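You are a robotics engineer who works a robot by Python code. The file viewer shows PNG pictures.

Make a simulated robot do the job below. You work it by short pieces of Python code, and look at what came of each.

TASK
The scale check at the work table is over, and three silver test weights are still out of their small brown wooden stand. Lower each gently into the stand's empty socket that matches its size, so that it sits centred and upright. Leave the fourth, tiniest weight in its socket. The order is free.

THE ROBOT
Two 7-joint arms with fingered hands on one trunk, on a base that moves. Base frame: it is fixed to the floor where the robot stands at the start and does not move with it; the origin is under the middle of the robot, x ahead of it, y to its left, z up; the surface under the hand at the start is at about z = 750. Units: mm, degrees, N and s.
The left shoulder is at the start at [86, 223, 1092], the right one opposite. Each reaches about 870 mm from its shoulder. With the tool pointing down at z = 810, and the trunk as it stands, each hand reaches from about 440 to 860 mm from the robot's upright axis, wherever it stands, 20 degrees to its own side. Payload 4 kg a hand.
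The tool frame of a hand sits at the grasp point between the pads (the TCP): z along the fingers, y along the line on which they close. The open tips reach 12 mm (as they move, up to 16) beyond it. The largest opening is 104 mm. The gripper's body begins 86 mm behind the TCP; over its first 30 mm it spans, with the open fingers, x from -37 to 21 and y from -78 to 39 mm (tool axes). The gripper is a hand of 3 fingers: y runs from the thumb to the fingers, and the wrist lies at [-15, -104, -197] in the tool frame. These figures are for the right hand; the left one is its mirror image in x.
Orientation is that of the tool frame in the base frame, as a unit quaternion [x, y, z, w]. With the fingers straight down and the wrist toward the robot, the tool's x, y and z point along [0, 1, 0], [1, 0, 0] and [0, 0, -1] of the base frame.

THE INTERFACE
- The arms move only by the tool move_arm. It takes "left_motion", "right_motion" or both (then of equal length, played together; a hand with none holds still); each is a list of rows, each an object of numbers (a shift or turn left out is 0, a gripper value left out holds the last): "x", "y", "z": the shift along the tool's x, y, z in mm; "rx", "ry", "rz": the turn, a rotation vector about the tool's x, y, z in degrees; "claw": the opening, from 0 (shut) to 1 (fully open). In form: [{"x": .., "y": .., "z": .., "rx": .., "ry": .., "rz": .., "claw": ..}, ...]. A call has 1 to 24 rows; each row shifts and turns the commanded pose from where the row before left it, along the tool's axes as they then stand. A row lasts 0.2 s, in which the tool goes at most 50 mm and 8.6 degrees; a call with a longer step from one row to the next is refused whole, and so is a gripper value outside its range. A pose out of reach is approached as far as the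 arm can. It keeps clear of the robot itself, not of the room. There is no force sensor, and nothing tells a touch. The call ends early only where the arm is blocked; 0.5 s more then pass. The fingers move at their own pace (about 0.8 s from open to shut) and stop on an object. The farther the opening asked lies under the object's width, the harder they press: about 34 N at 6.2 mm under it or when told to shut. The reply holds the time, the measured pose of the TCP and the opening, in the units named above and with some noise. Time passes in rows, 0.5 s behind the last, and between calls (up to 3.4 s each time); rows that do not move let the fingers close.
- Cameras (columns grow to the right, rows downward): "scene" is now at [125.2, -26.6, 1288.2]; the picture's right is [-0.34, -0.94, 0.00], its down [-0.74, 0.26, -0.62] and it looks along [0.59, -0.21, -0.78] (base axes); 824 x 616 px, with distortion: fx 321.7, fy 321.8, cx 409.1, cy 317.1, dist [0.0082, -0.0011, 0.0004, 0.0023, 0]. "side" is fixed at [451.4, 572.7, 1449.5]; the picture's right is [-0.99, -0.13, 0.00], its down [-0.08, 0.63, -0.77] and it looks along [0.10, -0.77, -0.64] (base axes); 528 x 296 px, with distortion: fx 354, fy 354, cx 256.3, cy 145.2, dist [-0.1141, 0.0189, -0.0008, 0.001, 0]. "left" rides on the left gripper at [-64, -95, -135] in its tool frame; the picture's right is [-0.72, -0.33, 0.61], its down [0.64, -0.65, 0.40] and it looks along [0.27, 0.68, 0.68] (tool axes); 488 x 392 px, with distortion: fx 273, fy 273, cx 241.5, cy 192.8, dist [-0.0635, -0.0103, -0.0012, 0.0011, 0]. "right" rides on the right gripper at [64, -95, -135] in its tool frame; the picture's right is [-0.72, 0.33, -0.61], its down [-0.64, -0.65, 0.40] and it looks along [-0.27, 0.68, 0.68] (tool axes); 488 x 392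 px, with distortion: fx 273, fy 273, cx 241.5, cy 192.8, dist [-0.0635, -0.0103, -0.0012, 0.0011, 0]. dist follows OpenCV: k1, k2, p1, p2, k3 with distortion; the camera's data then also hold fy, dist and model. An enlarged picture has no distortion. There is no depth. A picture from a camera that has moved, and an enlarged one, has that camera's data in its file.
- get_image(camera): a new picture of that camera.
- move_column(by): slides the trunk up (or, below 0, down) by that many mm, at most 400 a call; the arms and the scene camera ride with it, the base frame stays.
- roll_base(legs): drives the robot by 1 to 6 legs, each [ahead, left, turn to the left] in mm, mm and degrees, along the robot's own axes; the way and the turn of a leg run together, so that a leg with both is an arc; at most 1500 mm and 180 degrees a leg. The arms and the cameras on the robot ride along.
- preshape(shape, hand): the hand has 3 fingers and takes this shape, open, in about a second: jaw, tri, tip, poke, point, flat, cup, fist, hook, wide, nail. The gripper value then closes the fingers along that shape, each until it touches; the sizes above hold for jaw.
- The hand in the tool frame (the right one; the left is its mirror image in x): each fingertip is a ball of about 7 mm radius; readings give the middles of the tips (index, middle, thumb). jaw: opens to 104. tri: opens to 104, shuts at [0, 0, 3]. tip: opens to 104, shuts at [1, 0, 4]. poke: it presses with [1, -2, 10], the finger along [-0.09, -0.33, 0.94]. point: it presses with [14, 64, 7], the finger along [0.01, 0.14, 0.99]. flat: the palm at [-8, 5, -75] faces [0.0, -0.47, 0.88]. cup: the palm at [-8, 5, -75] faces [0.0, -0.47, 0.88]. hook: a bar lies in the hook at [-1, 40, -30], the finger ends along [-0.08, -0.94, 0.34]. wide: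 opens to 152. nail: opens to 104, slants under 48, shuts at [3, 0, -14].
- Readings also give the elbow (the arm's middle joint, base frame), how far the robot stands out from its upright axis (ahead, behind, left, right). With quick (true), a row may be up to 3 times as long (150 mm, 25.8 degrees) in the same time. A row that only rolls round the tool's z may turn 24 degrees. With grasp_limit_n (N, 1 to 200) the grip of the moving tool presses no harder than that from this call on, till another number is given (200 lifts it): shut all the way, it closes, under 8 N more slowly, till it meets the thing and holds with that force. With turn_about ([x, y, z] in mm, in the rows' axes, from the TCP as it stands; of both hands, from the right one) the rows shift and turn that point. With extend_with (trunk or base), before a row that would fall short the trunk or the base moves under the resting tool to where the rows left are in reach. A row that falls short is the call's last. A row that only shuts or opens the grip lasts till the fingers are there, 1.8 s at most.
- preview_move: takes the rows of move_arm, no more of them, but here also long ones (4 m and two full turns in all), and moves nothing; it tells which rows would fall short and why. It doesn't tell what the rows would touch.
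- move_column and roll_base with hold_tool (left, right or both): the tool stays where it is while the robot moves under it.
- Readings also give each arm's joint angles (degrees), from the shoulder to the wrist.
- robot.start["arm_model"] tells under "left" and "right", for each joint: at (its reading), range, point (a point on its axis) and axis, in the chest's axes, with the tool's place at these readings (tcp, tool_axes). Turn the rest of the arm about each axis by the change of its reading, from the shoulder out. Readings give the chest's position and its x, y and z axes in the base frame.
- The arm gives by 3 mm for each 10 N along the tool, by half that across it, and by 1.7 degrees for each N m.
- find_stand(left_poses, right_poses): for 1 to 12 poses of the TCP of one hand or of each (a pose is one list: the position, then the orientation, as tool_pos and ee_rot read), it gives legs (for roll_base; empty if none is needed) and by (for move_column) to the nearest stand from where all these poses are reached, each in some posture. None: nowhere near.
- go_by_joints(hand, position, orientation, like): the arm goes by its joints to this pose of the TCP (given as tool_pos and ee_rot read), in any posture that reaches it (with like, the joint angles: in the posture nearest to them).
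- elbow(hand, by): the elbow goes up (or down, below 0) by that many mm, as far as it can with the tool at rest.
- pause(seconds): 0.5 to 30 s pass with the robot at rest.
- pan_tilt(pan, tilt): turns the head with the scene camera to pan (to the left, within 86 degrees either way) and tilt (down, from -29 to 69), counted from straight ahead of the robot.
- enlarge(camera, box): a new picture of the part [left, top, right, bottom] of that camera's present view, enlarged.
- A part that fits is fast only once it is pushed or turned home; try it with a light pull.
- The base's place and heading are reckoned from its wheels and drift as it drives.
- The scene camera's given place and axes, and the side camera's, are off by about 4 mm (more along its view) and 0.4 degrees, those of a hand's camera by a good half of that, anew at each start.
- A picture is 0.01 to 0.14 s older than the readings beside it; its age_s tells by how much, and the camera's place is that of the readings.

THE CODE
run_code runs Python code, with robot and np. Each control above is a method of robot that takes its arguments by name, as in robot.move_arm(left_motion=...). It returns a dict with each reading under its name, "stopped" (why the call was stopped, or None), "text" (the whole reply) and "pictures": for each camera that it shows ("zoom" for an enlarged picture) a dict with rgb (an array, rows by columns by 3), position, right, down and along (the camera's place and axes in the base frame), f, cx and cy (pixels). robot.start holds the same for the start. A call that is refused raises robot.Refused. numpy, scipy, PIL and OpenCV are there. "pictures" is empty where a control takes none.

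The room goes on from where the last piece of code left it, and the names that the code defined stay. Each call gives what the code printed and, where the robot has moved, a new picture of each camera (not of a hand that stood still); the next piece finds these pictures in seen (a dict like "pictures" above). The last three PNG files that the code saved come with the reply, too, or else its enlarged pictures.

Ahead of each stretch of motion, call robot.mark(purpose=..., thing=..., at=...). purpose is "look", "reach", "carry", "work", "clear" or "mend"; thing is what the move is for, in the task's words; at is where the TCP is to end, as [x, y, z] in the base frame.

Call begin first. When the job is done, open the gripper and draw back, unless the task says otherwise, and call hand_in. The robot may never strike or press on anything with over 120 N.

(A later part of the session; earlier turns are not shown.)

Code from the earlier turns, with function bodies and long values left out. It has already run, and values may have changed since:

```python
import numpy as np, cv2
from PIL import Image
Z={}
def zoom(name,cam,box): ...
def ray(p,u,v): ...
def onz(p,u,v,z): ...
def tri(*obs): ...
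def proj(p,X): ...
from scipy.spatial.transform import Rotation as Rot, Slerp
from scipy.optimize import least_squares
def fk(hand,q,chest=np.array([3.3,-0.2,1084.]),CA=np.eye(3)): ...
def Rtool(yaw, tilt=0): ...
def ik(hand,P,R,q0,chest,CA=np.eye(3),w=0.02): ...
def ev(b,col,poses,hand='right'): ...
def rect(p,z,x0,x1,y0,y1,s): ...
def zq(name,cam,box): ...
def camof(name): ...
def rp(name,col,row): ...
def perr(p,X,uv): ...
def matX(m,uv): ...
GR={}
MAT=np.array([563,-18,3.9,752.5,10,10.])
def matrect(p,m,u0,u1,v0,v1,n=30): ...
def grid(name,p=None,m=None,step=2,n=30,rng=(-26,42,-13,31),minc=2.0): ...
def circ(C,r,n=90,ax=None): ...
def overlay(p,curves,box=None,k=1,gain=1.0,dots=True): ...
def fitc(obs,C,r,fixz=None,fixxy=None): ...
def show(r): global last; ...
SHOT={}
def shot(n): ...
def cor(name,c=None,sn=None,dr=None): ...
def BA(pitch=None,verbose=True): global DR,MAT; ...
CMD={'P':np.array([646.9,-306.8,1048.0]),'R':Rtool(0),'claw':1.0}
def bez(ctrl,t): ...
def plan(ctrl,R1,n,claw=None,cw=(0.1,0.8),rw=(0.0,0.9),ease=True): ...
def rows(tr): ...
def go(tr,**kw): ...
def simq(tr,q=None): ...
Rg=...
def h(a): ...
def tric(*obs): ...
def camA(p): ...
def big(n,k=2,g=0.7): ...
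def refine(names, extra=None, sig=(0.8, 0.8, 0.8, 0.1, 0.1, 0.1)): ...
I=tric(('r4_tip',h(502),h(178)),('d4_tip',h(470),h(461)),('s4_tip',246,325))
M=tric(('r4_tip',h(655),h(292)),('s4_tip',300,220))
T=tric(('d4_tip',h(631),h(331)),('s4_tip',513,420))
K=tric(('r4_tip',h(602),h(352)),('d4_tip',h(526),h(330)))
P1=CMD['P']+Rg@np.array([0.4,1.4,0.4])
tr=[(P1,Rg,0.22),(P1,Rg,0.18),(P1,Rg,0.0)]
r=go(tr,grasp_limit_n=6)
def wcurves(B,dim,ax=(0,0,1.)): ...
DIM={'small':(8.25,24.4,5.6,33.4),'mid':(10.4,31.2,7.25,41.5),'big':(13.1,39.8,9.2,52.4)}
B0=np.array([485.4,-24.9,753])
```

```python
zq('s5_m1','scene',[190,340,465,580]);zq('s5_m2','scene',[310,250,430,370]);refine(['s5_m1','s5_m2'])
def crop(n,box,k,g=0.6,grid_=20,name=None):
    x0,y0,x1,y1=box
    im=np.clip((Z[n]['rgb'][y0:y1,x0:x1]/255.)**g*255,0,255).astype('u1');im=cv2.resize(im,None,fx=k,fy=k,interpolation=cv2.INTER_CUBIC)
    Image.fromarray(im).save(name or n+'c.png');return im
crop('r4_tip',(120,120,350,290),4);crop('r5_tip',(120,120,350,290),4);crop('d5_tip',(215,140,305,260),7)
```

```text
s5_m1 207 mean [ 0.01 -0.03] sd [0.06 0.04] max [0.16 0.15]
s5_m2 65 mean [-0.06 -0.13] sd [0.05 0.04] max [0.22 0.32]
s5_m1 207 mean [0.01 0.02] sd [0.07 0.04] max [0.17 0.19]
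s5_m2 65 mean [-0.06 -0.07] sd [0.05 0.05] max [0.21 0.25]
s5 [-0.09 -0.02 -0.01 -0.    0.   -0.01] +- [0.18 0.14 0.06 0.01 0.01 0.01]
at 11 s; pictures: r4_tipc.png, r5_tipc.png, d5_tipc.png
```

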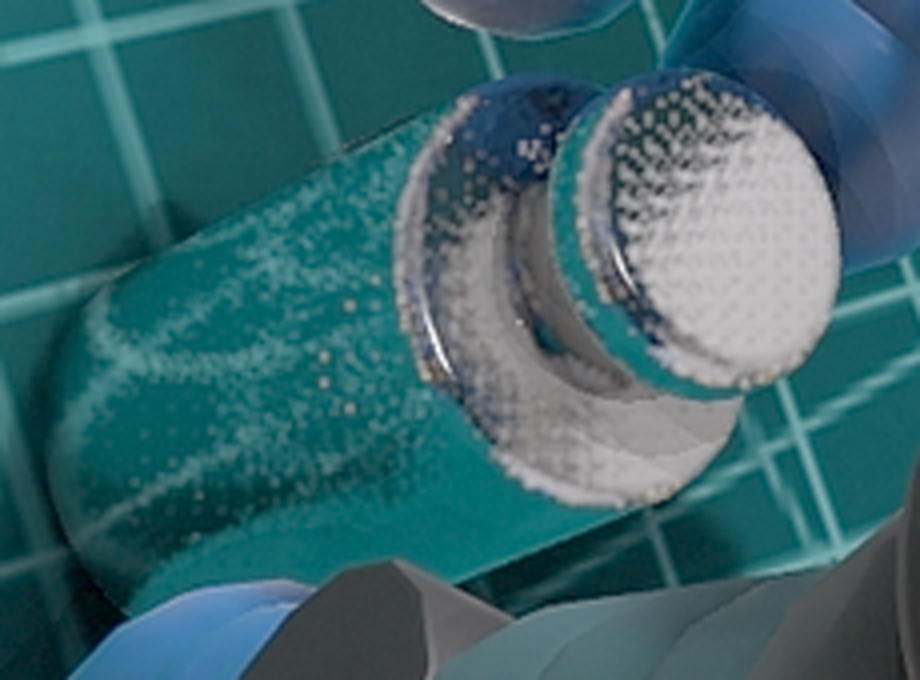

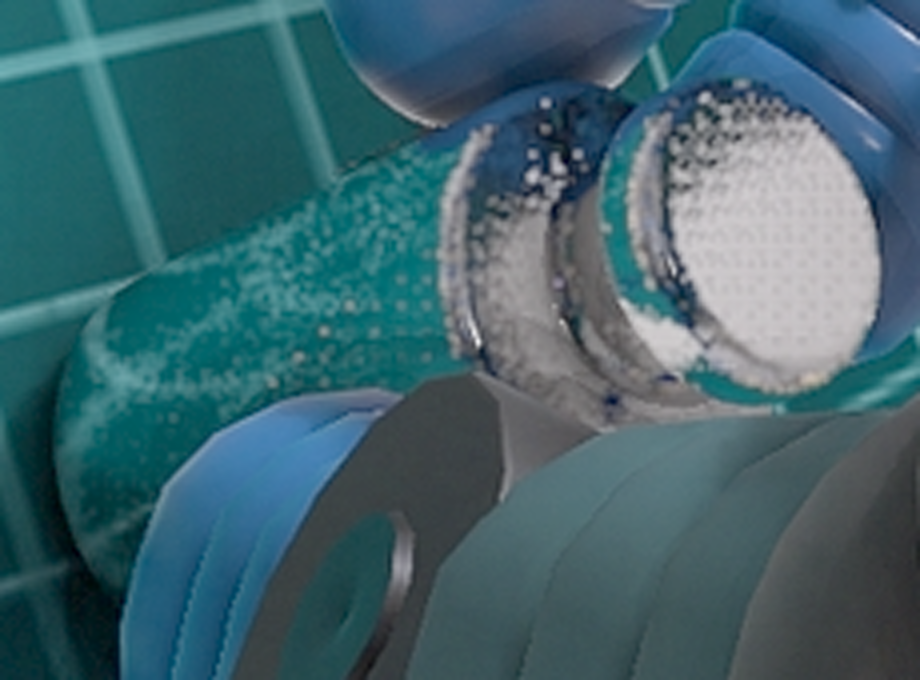

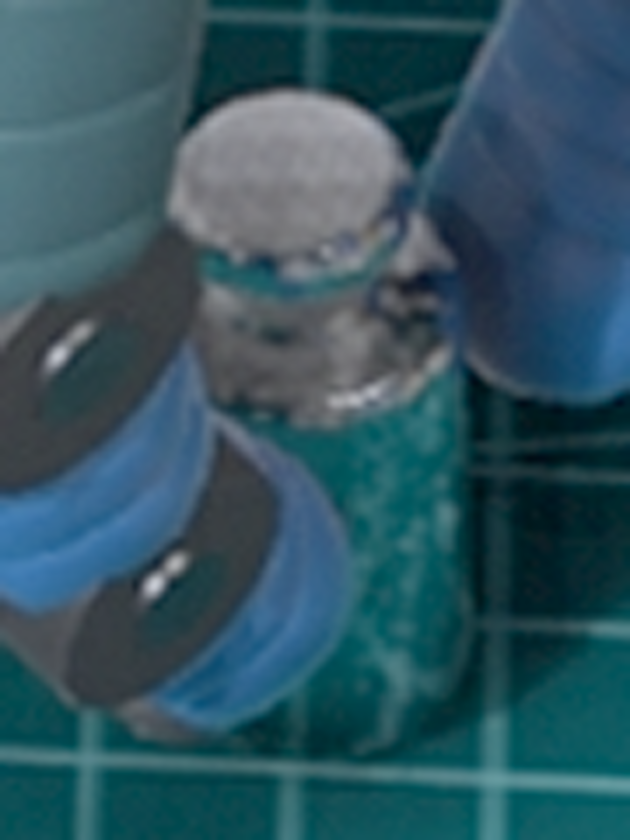

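```python
def unc(pts,box,k): return [((u+.5)/k-.5+box[0],(v+.5)/k-.5+box[1]) for u,v in pts]
def axof(a,b):
    v=np.array([np.tan(np.radians(a)),np.tan(np.radians(b)),1]);return v/np.linalg.norm(v)
def wres(obs,B,ax,D):
    # D: dict of circles name->(height,radius), and 'side'->radius
    o=[]
    for n,parts in obs.items():
        p=cor(n);wt={'r':1,'s':.6,'d':.5,'l':.6}[n[0]]
        for part,pts in parts.items():
            for u,v in pts:
                O,d=ray(p,u,v)
                if part=='side':
                    nn=np.cross(d,ax);nn/=np.linalg.norm(nn);o.append(wt*(abs((B-O)@nn)-D['side']))
                else:
                    hh,rr=D[part];C=B+ax*hh;X=O+d*((C-O)@ax)/(d@ax);e=X-C;L=np.linalg.norm(e)
                    t=np.cross(ax,e/L);nn=np.cross(d,t);nn/=np.linalg.norm(nn)
                    o.append(wt*(L-rr)*abs(nn@e/L))
    return np.array(o)
def fitw(obs,D,B0,a0=(0,0),prior=None):
    def f(x):
        o=wres(obs,x[:3],axof(*x[3:]),D)/0.1
        return np.r_[o,prior(x[:3],axof(*x[3:]))] if prior else o
    s=least_squares(f,np.r_[B0,a0],loss='soft_l1');x=s.x
    print('B',x[:3].round(2),'tilt x,y',x[3:].round(2),'+-',np.sqrt(np.diag(np.linalg.inv(s.jac.T@s.jac))).round(2),'rms',(np.sqrt(np.mean(s.fun**2))*0.1).round(3))
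    return x[:3],axof(*x[3:])
def caldim(obs,B,D):
    ks=[k for k in D if k!='side']
    def mk(x): return {**{k:(x[2*i],x[2*i+1]) for i,k in enumerate(ks)},'side':x[-3]}
    x0=np.r_[np.concatenate([D[k] for k in ks]),D['side'],B[:2]]
    s=least_squares(lambda x:np.r_[wres(obs,np.r_[x[-2:],B[2]],np.array([0,0,1.]),mk(x))/0.1,(x-x0)/np.r_[[1.]*(len(x)-2),.2,.2]],x0)
    D=mk(s.x);print({k:np.round(v,2).tolist() for k,v in D.items()},s.x[-2:].round(2),'rms',np.sqrt(np.mean(s.fun**2))*.1);return D
bx=(120,120,350,290)
o4={'r4_tip':{'bot':unc([(95,297),(62,350),(47,420),(52,490),(78,560),(120,610)],bx,4),'side':unc([(140,262),(240,205),(340,153),(430,112),(480,575),(560,540),(630,513)],bx,4),
'sh':unc([(450,110),(410,175),(393,250),(402,330),(440,395),(500,470),(560,502),(630,507),(700,475),(738,420),(540,74)],bx,4),
'top':unc([(700,68),(770,100),(820,165),(842,250),(828,325),(785,375),(740,388),(690,372),(640,330),(600,270),(580,200),(590,140),(625,90)],bx,4)},
's_small':{'bot':[(386,481),(410,489),(435,490),(465,483),(490,463),(502,432)],'sh':[(338,335),(348,362),(370,378),(400,383),(440,371),(465,345),(471,318),(455,285)],'top':[(348,292),(365,260),(398,250),(428,261)]}}
DS=caldim(o4,B0,{'bot':(0.3,8.2),'sh':(24.4,8.2),'top':(33,5.8),'side':8.2})
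o5={'r5_tip':{'bot':unc([(100,308),(70,360),(55,430),(60,495),(85,560),(118,610)],bx,4),'side':unc([(150,272),(250,222),(350,172),(430,135)],bx,4),
'sh':unc([(480,130),(452,180),(438,250),(445,320),(456,352),(575,82)],bx,4),
'top':unc([(740,78),(810,110),(860,175),(882,260),(868,335),(830,382),(785,394),(730,372),(685,330),(648,270),(630,200),(640,145),(665,108)],bx,4)},
'd5_tip':{'top':unc([(170,195),(195,125),(290,90),(375,120),(412,180),(370,248),(290,272)],(215,140),7),'sh':unc([(250,420),(320,430),(400,405),(455,355)],(215,140),7),'side':unc([(468,400),(470,500),(474,600)],(215,140),7),'bot':unc([(460,685),(420,730),(360,755),(290,758)],(215,140),7)}}
fitw({'r4_tip':o4['r4_tip']},DS,B0)
fitw({'r5_tip':o5['r5_tip']},DS,B0)
B5,ax5=fitw(o5,DS,B0)
```

```text
{'bot': [1.02, 8.33], 'sh': [25.62, 8.25], 'top': [33.95, 5.84], 'side': 8.37} [485.01 -24.98] rms 0.15801336839448107
B [485.1  -24.98 753.37] tilt x,y [-0.6  -0.06] +- [0.27 0.09 0.39 0.24 0.16] rms 0.082
B [485.15 -25.04 754.18] tilt x,y [ 2.52 -0.18] +- [0.32 0.11 0.49 0.26 0.16] rms 0.076
B [485.96 -24.81 752.77] tilt x,y [ 3.12 -0.07] +- [0.13 0.07 0.16 0.18 0.17] rms 0.195
at 11 s; pictures: none, as the robot has not moved
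```

```python
def incam(n,B,ax):
    p=cor(n);A=camA(p);return A.T@(B-p['position']),A.T@ax
def fromcam(n,Bc,ac):
    p=cor(n);A=camA(p);return p['position']+A@Bc,A@ac
def level(ax):
    c=np.cross(ax,[0,0,1.]);s=np.linalg.norm(c);return Rot.from_rotvec(c/s*np.arcsin(s)).as_matrix() if s>1e-9 else np.eye(3)
B5=np.array([485.6,-24.9,753.3]);ax5=axof(3.0,-0.1)
HELD=incam('r5_tip',B5,ax5)
Bt=CMD['R'].T@(B5-CMD['P']-[0.8,1.0,0.6]);at=CMD['R'].T@ax5;print(Bt,at)
Rp=Rtool(10);Rp=level(Rp@at)@Rp
Ph=np.array([815.8,-281.5,777])-Rp@Bt-[0.8,1.0,0.6]
P0=CMD['P']
tr=plan([P0+[5,0,110],[640,-130,990],Ph+[0,0,215],Ph],Rp,20,rw=(0.15,0.85))
simq(tr)
print(robot.preview_move(right_motion=rows(tr))['text'])
```

```text
[-2.11715729  1.43847763 22.2       ] [-0.0382395   0.03577461 -0.99862802]
[483. -26. 783.] e0.0 [ 12.  40. -47. 135.  24. -73.  22.] elb [ 281. -391.  908.] wr [ 420. -110.  980.]
[486. -27. 797.] e0.0 [ 14.  40. -46. 136.  26. -75.  22.] elb [ 288. -391.  911.] wr [ 422. -112.  995.]
[492. -31. 817.] e0.0 [ 16.  41. -44. 138.  29. -77.  23.] elb [ 300. -393.  917.] wr [ 429. -116. 1014.]
[503. -39. 839.] e0.0 [ 18.  42. -40. 138.  34. -80.  23.] elb [ 313. -397.  926.] wr [ 439. -122. 1036.]
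[520. -50. 862.] e0.0 [ 21.  43. -36. 138.  38. -82.  24.] elb [ 326. -401.  936.] wr [ 453. -132. 1059.]
[541. -65. 884.] e0.0 [ 23.  44. -32. 137.  42. -84.  24.] elb [ 339. -406.  949.] wr [ 471. -144. 1081.]
[566. -84. 905.] e0.0 [ 26.  45. -28. 135.  46. -85.  24.] elb [ 349. -411.  961.] wr [ 491. -159. 1102.]
[ 594. -105.  923.] e0.0 [ 28.  47. -24. 131.  49. -85.  24.] elb [ 358. -416.  974.] wr [ 515. -175. 1119.]
[ 625. -128.  937.] e0.0 [ 30.  48. -22. 127.  51. -86.  23.] elb [ 366. -419.  985.] wr [ 540. -193. 1133.]
[ 657. -153.  947.] e0.0 [ 32.  49. -20. 121.  52. -85.  21.] elb [ 373. -422.  995.] wr [ 567. -212. 1143.]
[ 690. -179.  952.] e0.0 [ 34.  49. -19. 115.  52. -84.  20.] elb [ 380. -422. 1003.] wr [ 595. -232. 1147.]
[ 722. -204.  949.] e0.0 [ 35.  49. -18. 108.  51. -82.  18.] elb [ 386. -421. 1008.] wr [ 623. -251. 1144.]
[ 751. -229.  939.] e0.0 [ 37.  49. -19. 101.  49. -79.  16.] elb [ 392. -417. 1010.] wr [ 649. -269. 1133.]
[ 776. -249.  919.] e0.0 [ 37.  48. -19.  95.  48. -75.  14.] elb [ 396. -412. 1008.] wr [ 671. -284. 1114.]
[ 793. -264.  894.] e0.0 [ 37.  46. -20.  89.  46. -71.  13.] elb [ 397. -406. 1002.] wr [ 686. -294. 1088.]
[ 804. -273.  867.] e0.0 [ 37.  45. -21.  85.  44. -67.  12.] elb [ 397. -400.  994.] wr [ 696. -301. 1061.]
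[ 809. -277.  842.] e0.0 [ 36.  43. -22.  82.  43. -64.  11.] elb [ 396. -394.  987.] wr [ 701. -304. 1036.]
[ 812. -279.  821.] e0.0 [ 35.  42. -23.  79.  42. -61.  10.] elb [ 395. -390.  981.] wr [ 703. -306. 1015.]
[ 812. -280.  806.] e0.0 [ 35.  41. -23.  78.  42. -59.  10.] elb [ 394. -387.  976.] wr [ 704. -307. 1000.]
[ 812. -280.  798.] e0.0 [ 34.  41. -23.  77.  41. -58.   9.] elb [ 393. -385.  974.] wr [ 704. -307.  992.]
every row is in reach
right fingertips at the last pose, as now bent (base frame): [[824.0, -271.0, 797.0], [828.0, -288.0, 797.0], [799.0, -282.0, 797.0]]
at 11 s; pictures: scene, side
```

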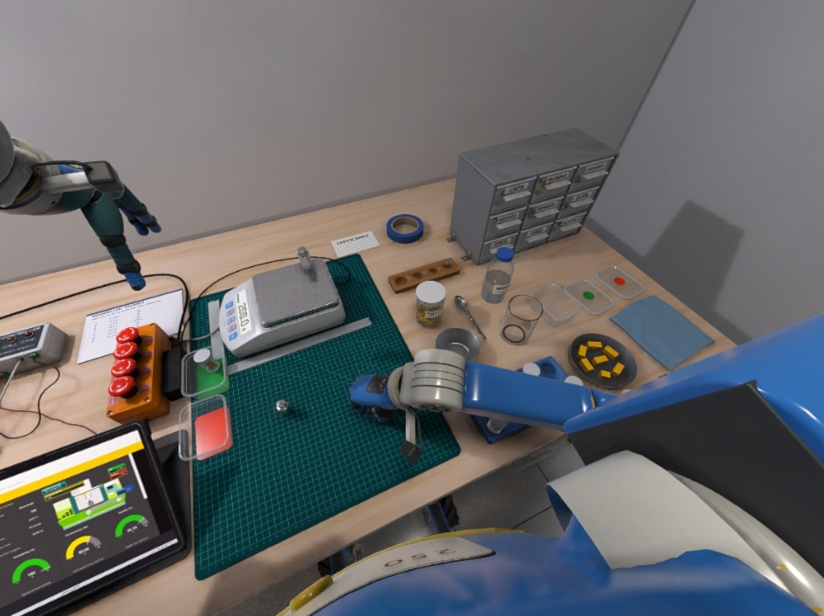

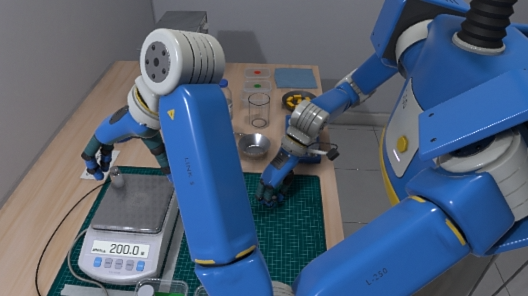

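```python
robot.mark(purpose='carry',thing='small test weight',at=[812,-280,779])
tr=plan([P0+[5,0,105],[640,-130,955],Ph+[0,0,185],Ph],Rp,19,rw=(0.15,0.85))
print(np.array([t[0] for t in tr]).round()[6:15])
r=go(tr)
zq('r6_m1','right',[0,0,260,210]);zq('r6_st','right',[110,150,280,320])
zq('r6_tip','right',[185,200,275,290]);zq('s6_tip','scene',[405,245,465,290])
big('r6_st');big('r6_tip');big('s6_tip',1)
```

```text
[[ 577.  -92.  896.]
 [ 607. -115.  910.]
 [ 639. -139.  921.]
 [ 672. -164.  927.]
 [ 704. -190.  928.]
 [ 735. -215.  923.]
 [ 763. -238.  911.]
 [ 785. -257.  892.]
 [ 800. -269.  867.]]
stopped None
clock 15.6
right_tool_pos [812.6, -278.0, 801.0]
right_ee_rot [0.642, 0.767, 0.001, 0.025]
right_opening 10.4
right_fingertips [[6.4, 11.8, 4.2], [-11.2, 12.7, 2.9], [0.1, -11.7, 3.2]]
right_joint angles [34.2, 41.5, -23.3, 78.3, 41.5, -59.2, 9.8]
right_elbow [393.3, -388.1, 975.8]
robot x, y, heading [117.0, 20.4, -0.0]
chest position [124.2, 18.0, 1154.7]
cmd [ 812.29 -279.97  798.44]
at 16 s; pictures: scene, right, side, r6_st.png, r6_tip.png, s6_tip.png
```

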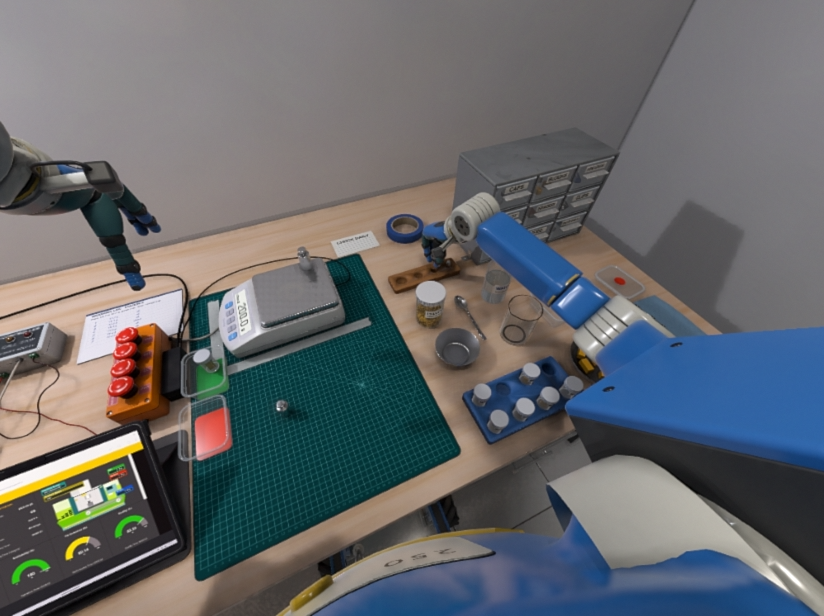

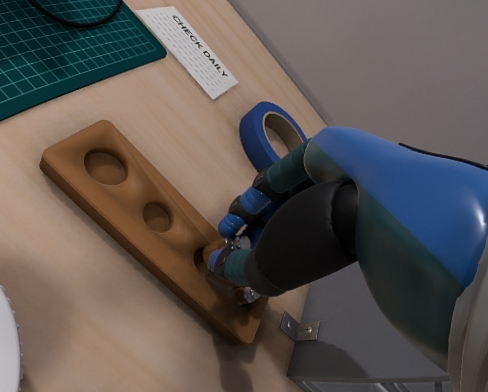

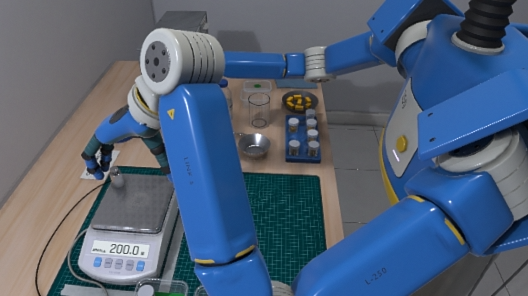

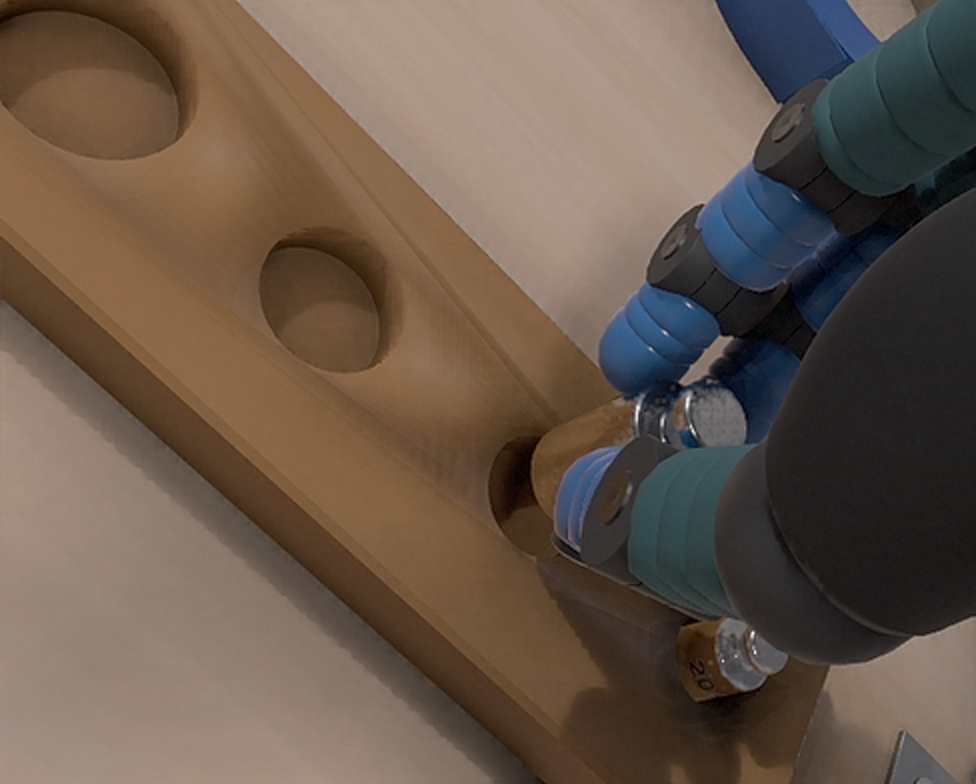

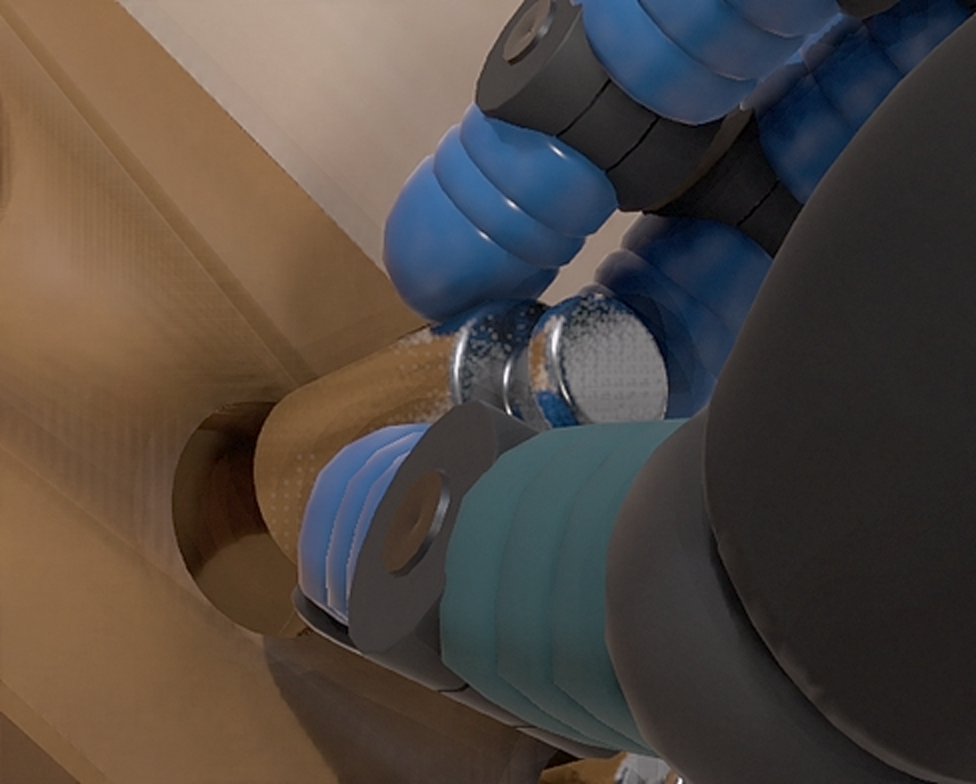

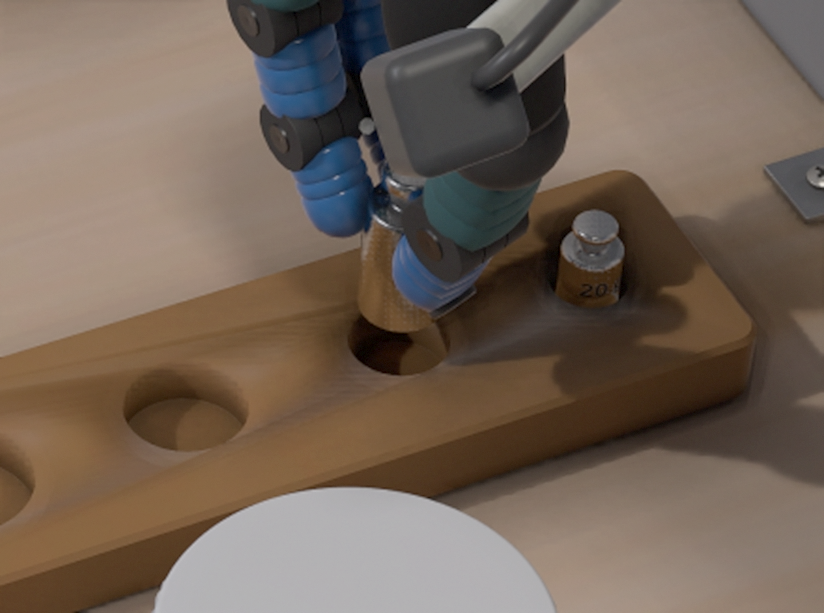

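```python
zq('r6_m1','right',[0,0,170,130])
GR.update(refine(['r6_m1']))
zq('s6_m1','scene',[190,340,465,580]);zq('s6_m2','scene',[310,250,430,370]);refine(['s6_m1','s6_m2'])
zq('r6_k12','right',[70,135,190,245]);zq('r6_end','right',[200,270,330,360])
big('r6_k12');crop('r6_tip',(70,120,350,340),4);crop('s6_tip',(300,150,660,400),3)
```

```text
r6_m1 9 mean [-0.06  0.38] sd [0.18 0.06] max [0.37 0.42]
r6_m1 10 mean [-0.01 -0.02] sd [0.05 0.04] max [0.09 0.09]
r6 [ 0.53  0.73 -0.77 -0.01  0.03  0.04] +- [0.51 0.38 0.36 0.06 0.08 0.09]
s6_m1 258 mean [0.   0.08] sd [0.07 0.04] max [0.23 0.42]
s6_m2 65 mean [-0.05 -0.03] sd [0.06 0.04] max [0.21 0.23]
s6_m1 258 mean [0.01 0.02] sd [0.07 0.04] max [0.2  0.37]
s6_m2 65 mean [-0.06 -0.08] sd [0.06 0.05] max [0.21 0.28]
s6 [ 0.05 -0.08  0.07 -0.01 -0.   -0.  ] +- [0.16 0.11 0.05 0.01 0.01 0.01]
at 16 s; pictures: r6_k12.png, r6_tipc.png, s6_tipc.png
```

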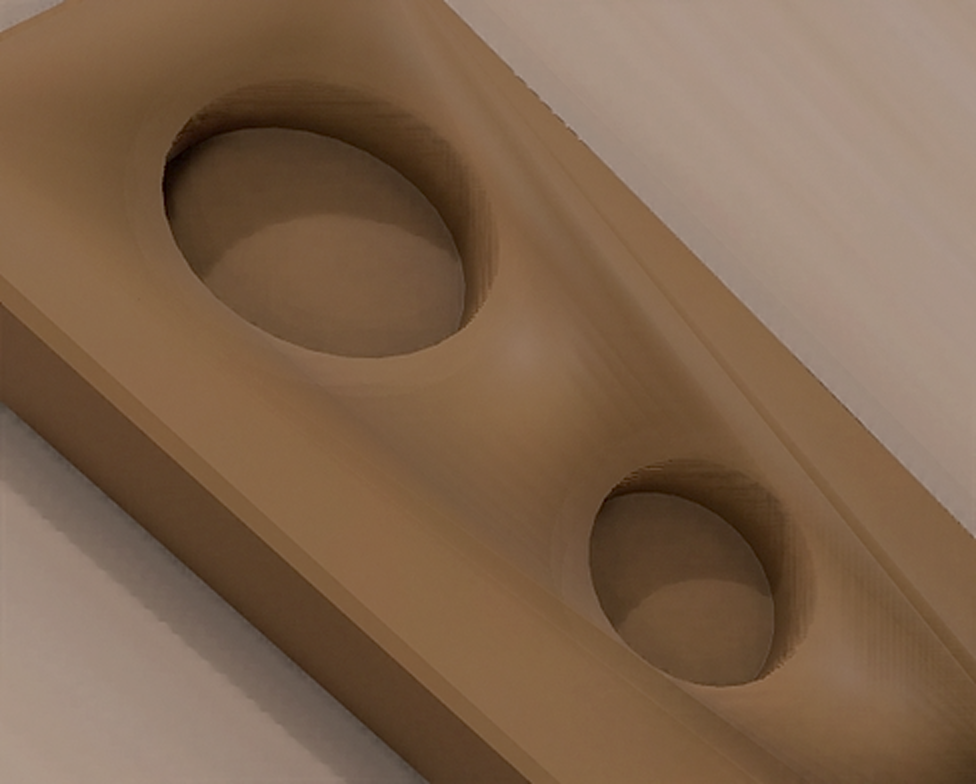

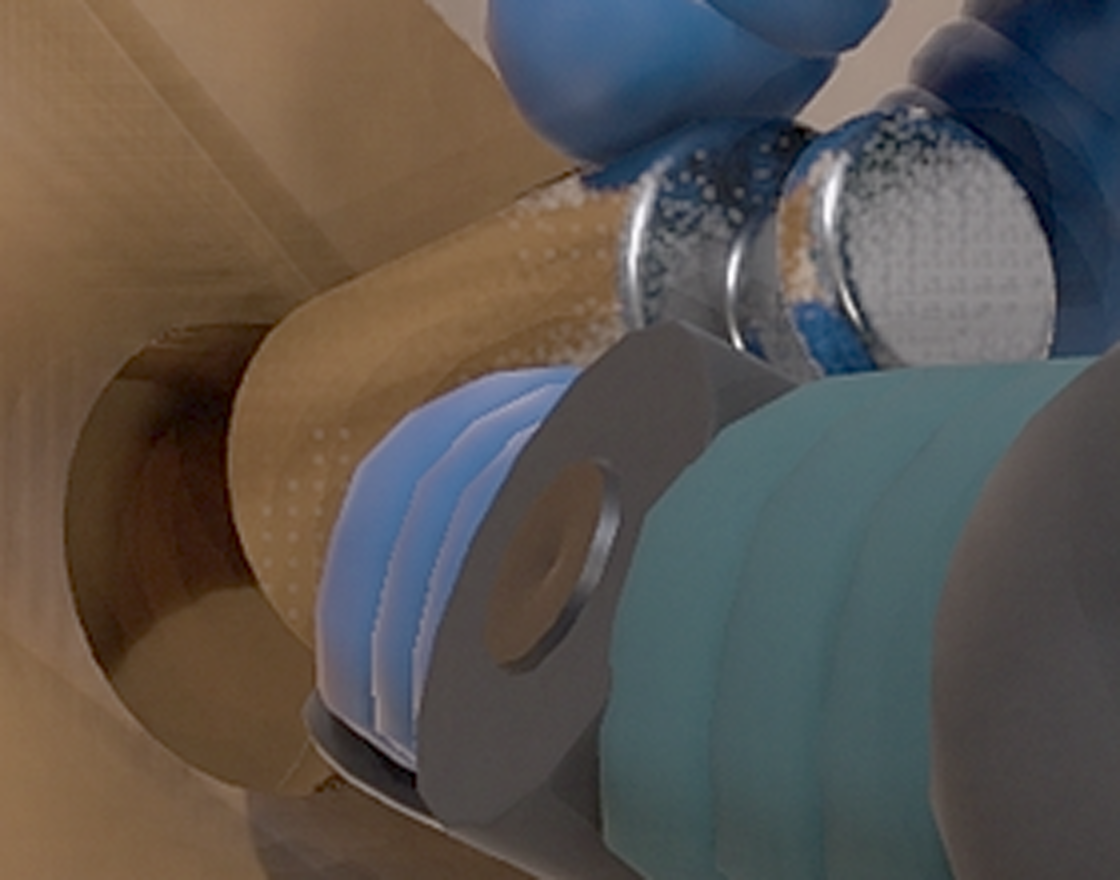

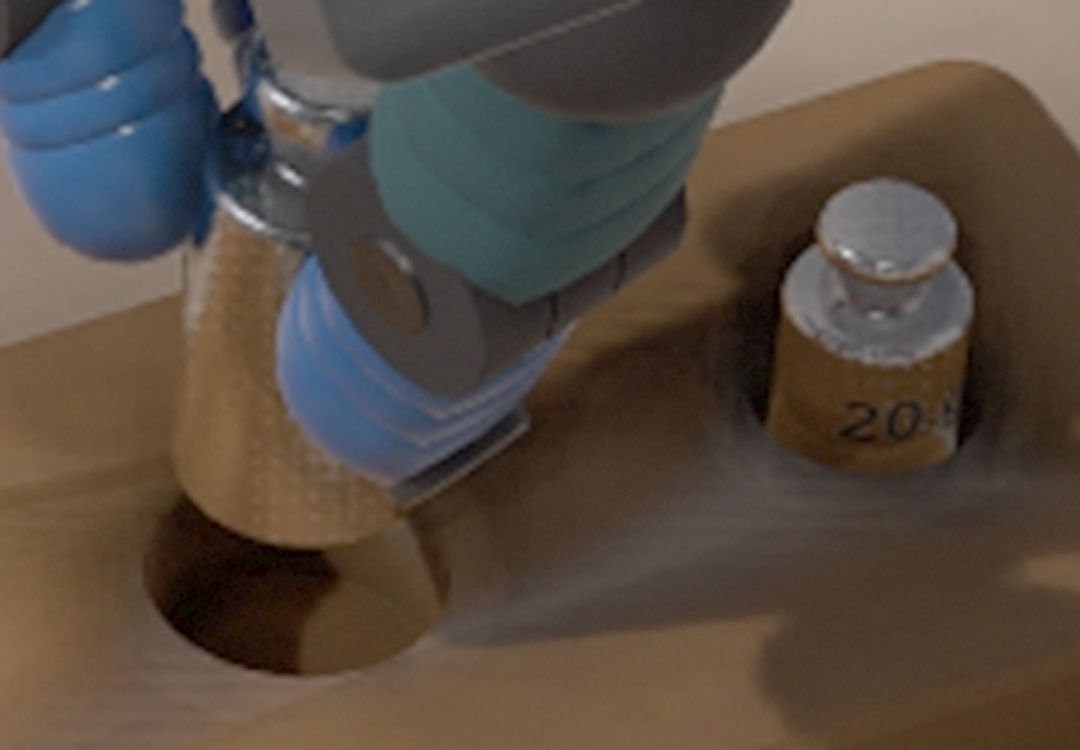

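```python
from scipy.ndimage import map_coordinates, gaussian_filter, gaussian_filter1d
SK={'k1':[809.0,-187.8,14.4],'k2':[812.4,-235.7,11.7],'k3':[815.8,-281.5,9.5]};ZT,ZF=765.6,757.5
def arc_edges(n,C,r,near,half,w=1.0,step=6,skip=None):
    p=cor(n);g=gaussian_filter(np.log(p['rgb'].astype(float).mean(2)+8),0.7)
    d=p['position']-C;a0=np.degrees(np.arctan2(d[1],d[0]))+(0 if near else 180);out=[]
    for a in np.arange(-half,half+1,step):
        if skip and skip(a): continue
        ss=np.linspace(-w,w,41);acc=0
        for da in(-2,0,2):
            e=np.array([np.cos(np.radians(a0+a+da)),np.sin(np.radians(a0+a+da)),0])
            uv=proj(p,C+np.outer(r+ss,e));acc=acc+map_coordinates(g,[uv[:,1],uv[:,0]],order=1,mode='nearest')
            if da==0: uv0=uv
        if (uv0<2).any() or uv0[:,0].max()>g.shape[1]-3 or uv0[:,1].max()>g.shape[0]-3: continue
        gr=np.gradient(gaussian_filter1d(acc,1.2))*(1 if near else -1);i=np.argmax(gr)
        if 2<i<38 and gr[i]>0.008: out.append(tuple(uv0[i]))
    return out
views={'r6_k12':['k1','k2'],'r6_tip':['k3'],'r2_stand':['k1','k2','k3'],'s2_stand':['k1','k2','k3'],'s_stand2':['k1','k3'],'r_stand':['k1','k2','k3'],'d_stand':['k1','k2','k3'],'s6_tip':['k2','k3']}
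def standfit(free=('r6',),w=1.2):
    global ZT,ZF,EO
    EO=[]
    for n,ks in views.items():
        for k in ks:
            x,y,r_=SK[k];occ=(k=='k3' and shot(n) in('r6','s6'))
            EO.append((n,k,'top',arc_edges(n,np.array([x,y,ZT]),r_,True,70 if occ else 80,w)))
            if not occ: EO.append((n,k,'fl',arc_edges(n,np.array([x,y,ZF]),r_,False,55,w)))
    ks=list(SK)
    def f(x):
        o=[];old={s:SHOT[s] for s in free}
        for i,s in enumerate(free): SHOT[s]=x[11+6*i:17+6*i];o.append(SHOT[s]/np.array([.8,.8,.8,.08,.08,.08]))
        for n,k,part,pts in EO:
            if not pts: continue
            i=ks.index(k);p=cor(n);C=np.array([x[3*i],x[3*i+1],x[9] if part=='top' else x[10]]);P=np.array(pts)
            d=np.outer((P[:,0]-p['cx'])/p['f'],p['right'])+np.outer((P[:,1]-p['cy'])/p['f'],p['down'])+p['along']
            X=p['position']+d*((C[2]-p['position'][2])/d[:,2])[:,None]
            o.append((np.linalg.norm(X-C,axis=1)-x[3*i+2])/(0.1 if shot(n) in free else 0.3))
        for n,(uv,px) in GR.items():
            if shot(n) in free: o.append(perr(cor(n),matX(MAT,uv),px)/0.1)
        SHOT.update(old);return np.concatenate(o)
    s=least_squares(f,np.r_[np.concatenate([SK[k] for k in ks]),ZT,ZF,np.concatenate([SHOT[s] for s in free])],loss='soft_l1');x=s.x
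    for i,k in enumerate(ks): SK[k]=list(x[3*i:3*i+3])
    ZT,ZF=x[9:11]
    for i,s_ in enumerate(free): SHOT[s_]=x[11+6*i:17+6*i]
    print({k:np.round(v,2).tolist() for k,v in SK.items()},ZT.round(2),ZF.round(2),x[11:].round(2),'rms',np.sqrt(np.mean(s.fun**2)).round(2),len(s.fun))
standfit(w=1.6);standfit(w=1.0);standfit(w=0.8)
def scurves(): return [np.vstack([circ([v[0],v[1],z],v[2],n=40) for v in SK.values()]) for z in(ZT,ZF)]
Image.fromarray(overlay('r6_k12',scurves(),k=2,gain=1.6)).save('a.png')
Image.fromarray(np.vstack([overlay('s2_stand',scurves(),box=(100,200,600,420),k=2,gain=1.6),overlay('d_stand',scurves(),box=(130,90,330,240),k=5,gain=1.6)])).save('b.png')
bx=(70,120)
o6={'r6_tip':{'bot':unc([(275,325),(243,375),(227,450),(234,520),(262,595),(305,645)],bx,4),'side':unc([(340,284),(420,243),(500,207),(570,174)],bx,4),
'sh':unc([(650,168),(626,210),(616,265),(622,320),(760,116)],bx,4),
'top':unc([(915,106),(975,135),(1025,195),(1054,280),(1052,340),(835,150),(815,200),(818,265),(845,335)],bx,4)},
's6_tip':{'bot':unc([(180,480),(215,522),(265,543),(315,548),(365,538),(400,516)],(300,150),3),'side':unc([(183,270),(180,340),(175,420)],(300,150),3),'sh':unc([(222,208),(260,235),(300,248)],(300,150),3)}}
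Bp,ap=fromcam('r6_tip',*HELD);print('pred',Bp.round(2),np.degrees(ap[:2]).round(2))
fitw({'r6_tip':o6['r6_tip']},DS,Bp)
B6,ax6=fitw(o6,DS,Bp)
def Dc(B,ax,D): return [circ(B+ax*D[k][0],D[k][1],ax=ax,n=50) for k in('bot','sh','top')]
Image.fromarray(overlay('r6_tip',Dc(B6,ax6,DS)+scurves(),box=(70,120,350,340),k=4,gain=1.6)).save('c.png')
```

```text
{'k1': [809.13, -187.64, 14.96], 'k2': [812.61, -235.53, 12.24], 'k3': [816.0, -281.47, 10.06]} 766.9 757.13 [ 0.86  1.17 -0.57  0.05 -0.06  0.09] rms 0.71 852
{'k1': [809.11, -187.65, 14.96], 'k2': [812.6, -235.54, 12.24], 'k3': [815.99, -281.47, 10.06]} 766.93 757.15 [ 0.92  1.13 -0.59  0.03 -0.07  0.09] rms 0.69 848
{'k1': [809.11, -187.65, 14.97], 'k2': [812.59, -235.54, 12.24], 'k3': [815.99, -281.48, 10.07]} 766.95 757.15 [ 0.91  1.16 -0.55  0.04 -0.08  0.1 ] rms 0.63 844
pred [ 815.64 -280.62  778.53] [ 0.28 -0.1 ]
B [ 814.98 -280.58  777.17] tilt x,y [ 0.46 -1.09] +- [0.34 0.15 0.51 0.33 0.18] rms 0.072
B [ 815.79 -280.93  775.84] tilt x,y [ 1.17 -1.26] +- [0.33 0.14 0.47 0.31 0.18] rms 0.092
at 16 s; pictures: a.png, b.png, c.png
```

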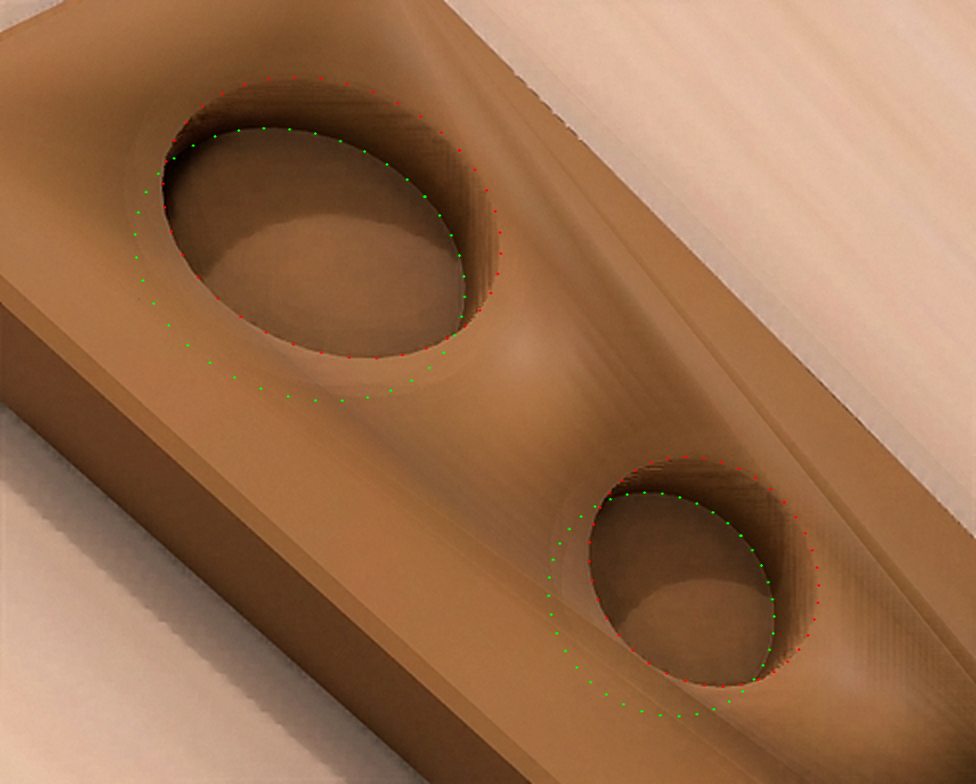

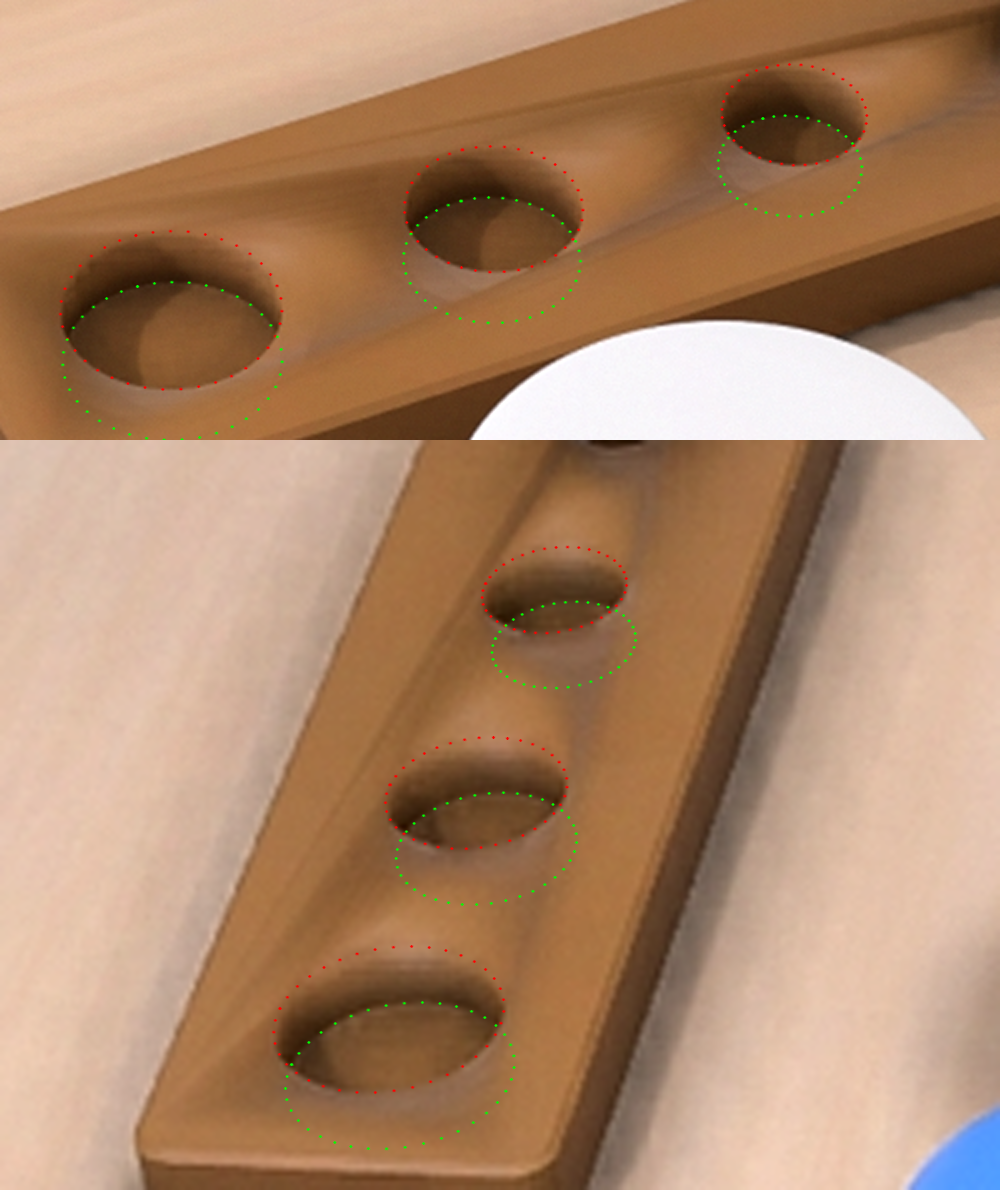

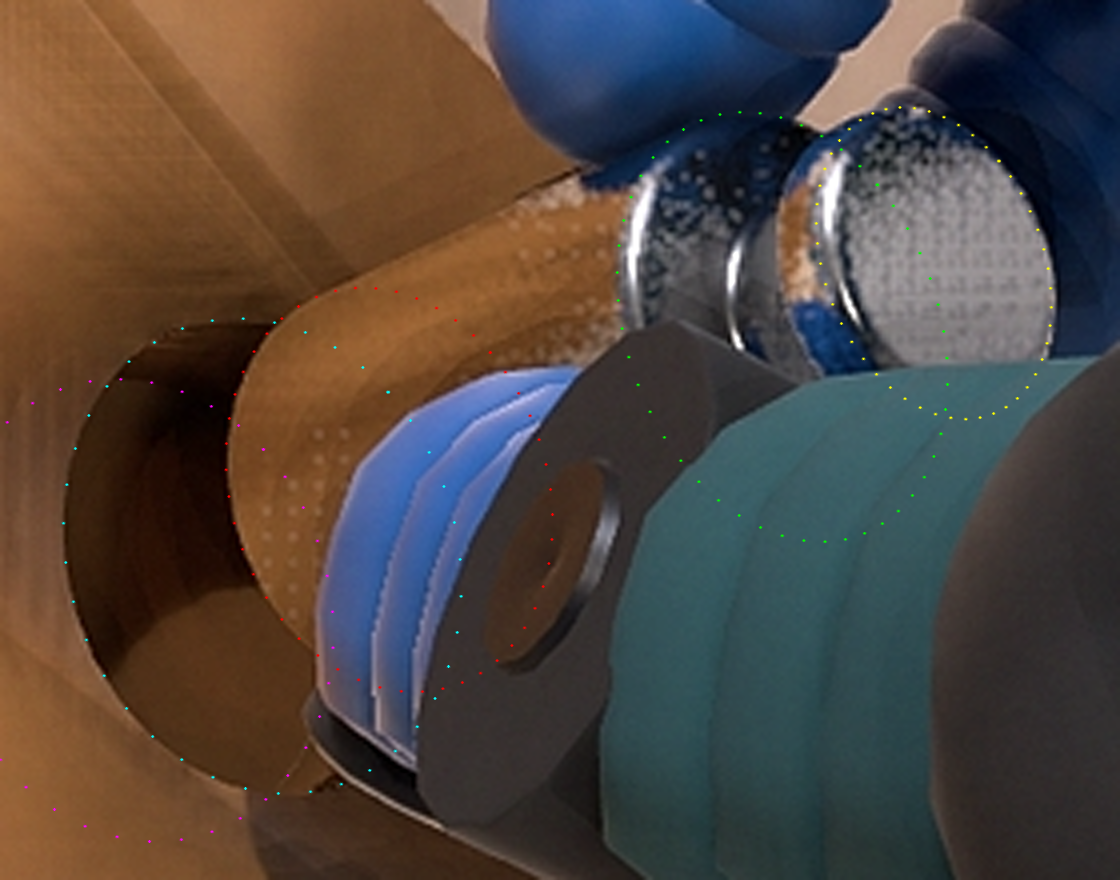

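```python
def trim(B,ax,target,g=0.8):
    Rl=Rot.from_rotvec(Rot.from_matrix(level(ax)).as_rotvec()*g).as_matrix()
    return np.array(target)+Rl@(CMD['P']-B),Rl@CMD['R']
B6=np.array([815.4,-280.8,776.6]);ax6=axof(0.8,-1.15)
HELD=incam('r6_tip',B6,ax6)
P1,R1=trim(B6,ax6,[816.0,-281.3,765.0])
tr=plan([np.r_[P1[:2],CMD['P'][2]-3],P1],R1,4,rw=(0,0.6))
r=go(tr)
def shotfit(sh,ks,occ=()):
    # pose of a hand shot against the mat and the open sockets
    zq(sh+'_m1','right',[0,0,170,130])
    G=refine([sh+'_m1'])
    names=[]
    for k in ks:
        u,v=proj(cor(sh+'_full'),np.array([SK[k][0],SK[k][1],ZT]))[0]
        zq(sh+'_'+k,'right',[int(max(u-42,0)),int(max(v-36,0)),int(u+42),int(v+36)]);names.append((sh+'_'+k,k))
    for w in(1.6,0.8):
        E=[]
        for n,k in names:
            x,y,r_=SK[k]
            E.append((n,k,ZT,arc_edges(n,np.array([x,y,ZT]),r_,True,65 if k in occ else 80,min(w,1.0) if k in occ else w)))
            if k not in occ: E.append((n,k,ZF,arc_edges(n,np.array([x,y,ZF]),r_,False,55,w)))
        def f(x):
            o=[x/np.array([.8,.8,.8,.08,.08,.08])]
            for n,k,z,pts in E:
                if not pts: continue
                p=cor(n,sn=x);P=np.array(pts);C=np.array([SK[k][0],SK[k][1],z])
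                d=np.outer((P[:,0]-p['cx'])/p['f'],p['right'])+np.outer((P[:,1]-p['cy'])/p['f'],p['down'])+p['along']
                X=p['position']+d*((z-p['position'][2])/d[:,2])[:,None];o.append((np.linalg.norm(X-C,axis=1)-SK[k][2])/0.1)
            for n,(uv,px) in G.items(): o.append(perr(cor(n,sn=x),matX(MAT,uv),px)/0.1)
            return np.concatenate(o)
        s=least_squares(f,SHOT.get(sh,np.zeros(6)),loss='soft_l1');SHOT[sh]=s.x
    print(sh,s.x.round(2),'+-',np.sqrt(np.diag(np.linalg.inv(s.jac.T@s.jac))).round(2),'rms',np.sqrt(np.mean(s.fun**2)).round(2),len(s.fun))
Z['r7_full']=r['pictures']['right'];shotfit('r7',['k1','k2'])
B7,ax7=fromcam('r7_full',*HELD);print('held now',B7.round(2),np.degrees(ax7[:2]).round(2))
zq('r7_tip','right',[185,200,275,290]);zq('s7_tip','scene',[405,245,465,290])
zq('s7_m1','scene',[190,340,465,580]);zq('s7_m2','scene',[310,250,430,370]);refine(['s7_m1','s7_m2'])
Image.fromarray(overlay('r7_tip',Dc(B7,ax7,DS)+scurves(),box=(70,120,350,340),k=4,gain=1.6)).save('a.png')
Image.fromarray(overlay('s7_tip',Dc(B7,ax7,DS)+scurves(),box=(300,150,660,400),k=3,gain=1.6)).save('b.png')
```

```text
stopped None
clock 16.7
right_tool_pos [813.5, -279.0, 788.8]
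right_ee_rot [0.641, 0.767, 0.0, 0.034]
right_opening 10.4
right_fingertips [[6.4, 11.8, 4.2], [-11.2, 12.7, 2.9], [0.1, -11.7, 3.2]]
right_joint angles [33.5, 40.8, -23.9, 77.5, 39.8, -57.2, 9.8]
right_elbow [389.3, -383.8, 971.9]
robot x, y, heading [117.0, 20.4, -0.0]
chest position [124.3, 18.0, 1154.7]
cmd [ 812.65 -280.12  786.78]
Traceback (most recent call last):
  File "code29", line 35, in <module>
    Z['r7_full']=r['pictures']['right'];shotfit('r7',['k1','k2'])
                 ~~~~~~~~~~~~~^^^^^^^^^
KeyError: 'right'
at 17 s; pictures: scene, right, side
```

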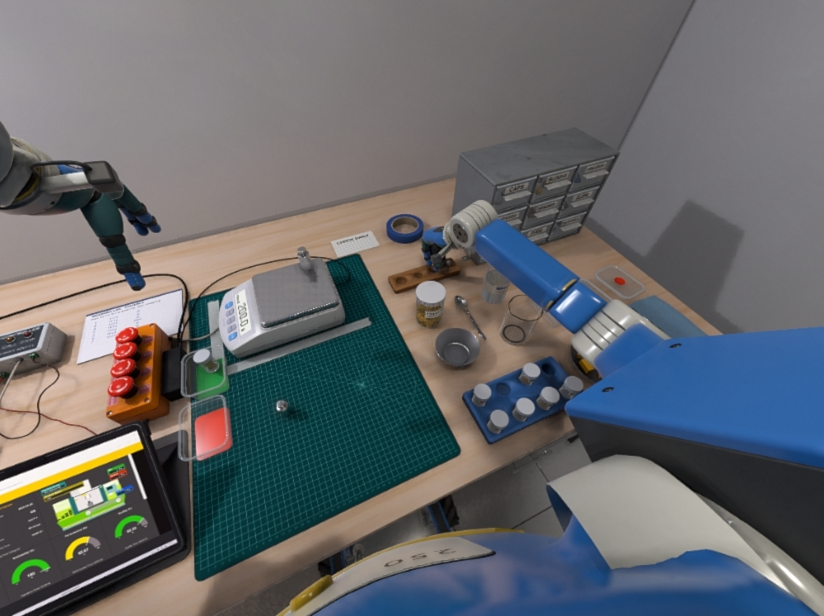

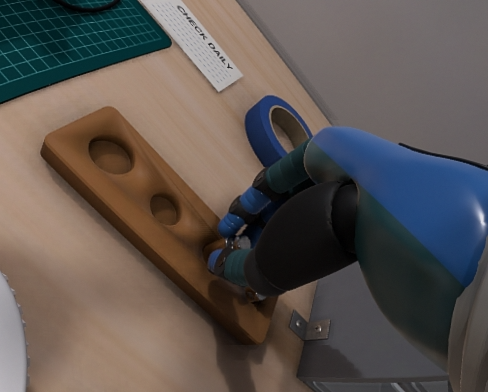

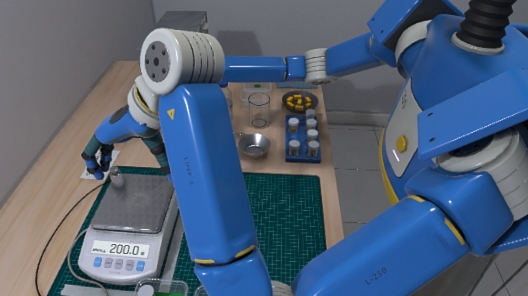

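```python
def full(sh): Z[sh+'_full']=robot.get_image(camera='right')['pictures']['right']
def scenefit(sh):
    zq(sh+'_m1','scene',[190,340,465,580]);zq(sh+'_m2','scene',[310,250,430,370]);refine([sh+'_m1',sh+'_m2'])
full('r7');shotfit('r7',['k1','k2'])
B7,ax7=fromcam('r7_full',*HELD);print('held now',B7.round(2),np.degrees(ax7[:2]).round(2))
zq('r7_tip','right',[185,200,275,290]);zq('s7_tip','scene',[405,245,465,290]);scenefit('s7')
Image.fromarray(overlay('r7_tip',Dc(B7,ax7,DS)+scurves(),box=(70,120,350,340),k=4,gain=1.6)).save('a.png')
Image.fromarray(overlay('s7_tip',Dc(B7,ax7,DS)+scurves(),box=(300,150,660,400),k=3,gain=1.6)).save('b.png')
```

```text
r7_m1 9 mean [0.31 1.6 ] sd [0.07 0.04] max [0.4  1.65]
r7_m1 9 mean [0.   0.01] sd [0.03 0.02] max [0.06 0.06]
r7 [ 0.4   0.88  0.38 -0.04  0.06  0.  ] +- [0.54 0.41 0.34 0.06 0.1  0.09]
r7 [ 0.4   0.98  0.48 -0.02  0.05  0.02] +- [0.11 0.09 0.11 0.03 0.03 0.02] rms 0.27 116
held now [ 816.16 -281.77  763.07] [ 0.11 -0.39]
s7_m1 258 mean [-0.03 -0.01] sd [0.07 0.04] max [0.25 0.32]
s7_m2 65 mean [-0.09 -0.12] sd [0.06 0.04] max [0.23 0.33]
s7_m1 259 mean [0.01 0.02] sd [0.07 0.04] max [0.21 0.37]
s7_m2 65 mean [-0.06 -0.08] sd [0.05 0.05] max [0.2  0.28]
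s7 [-0.05 -0.05  0.04 -0.   -0.   -0.  ] +- [0.16 0.11 0.05 0.01 0.01 0.01]
at 17 s; pictures: a.png, b.png
```

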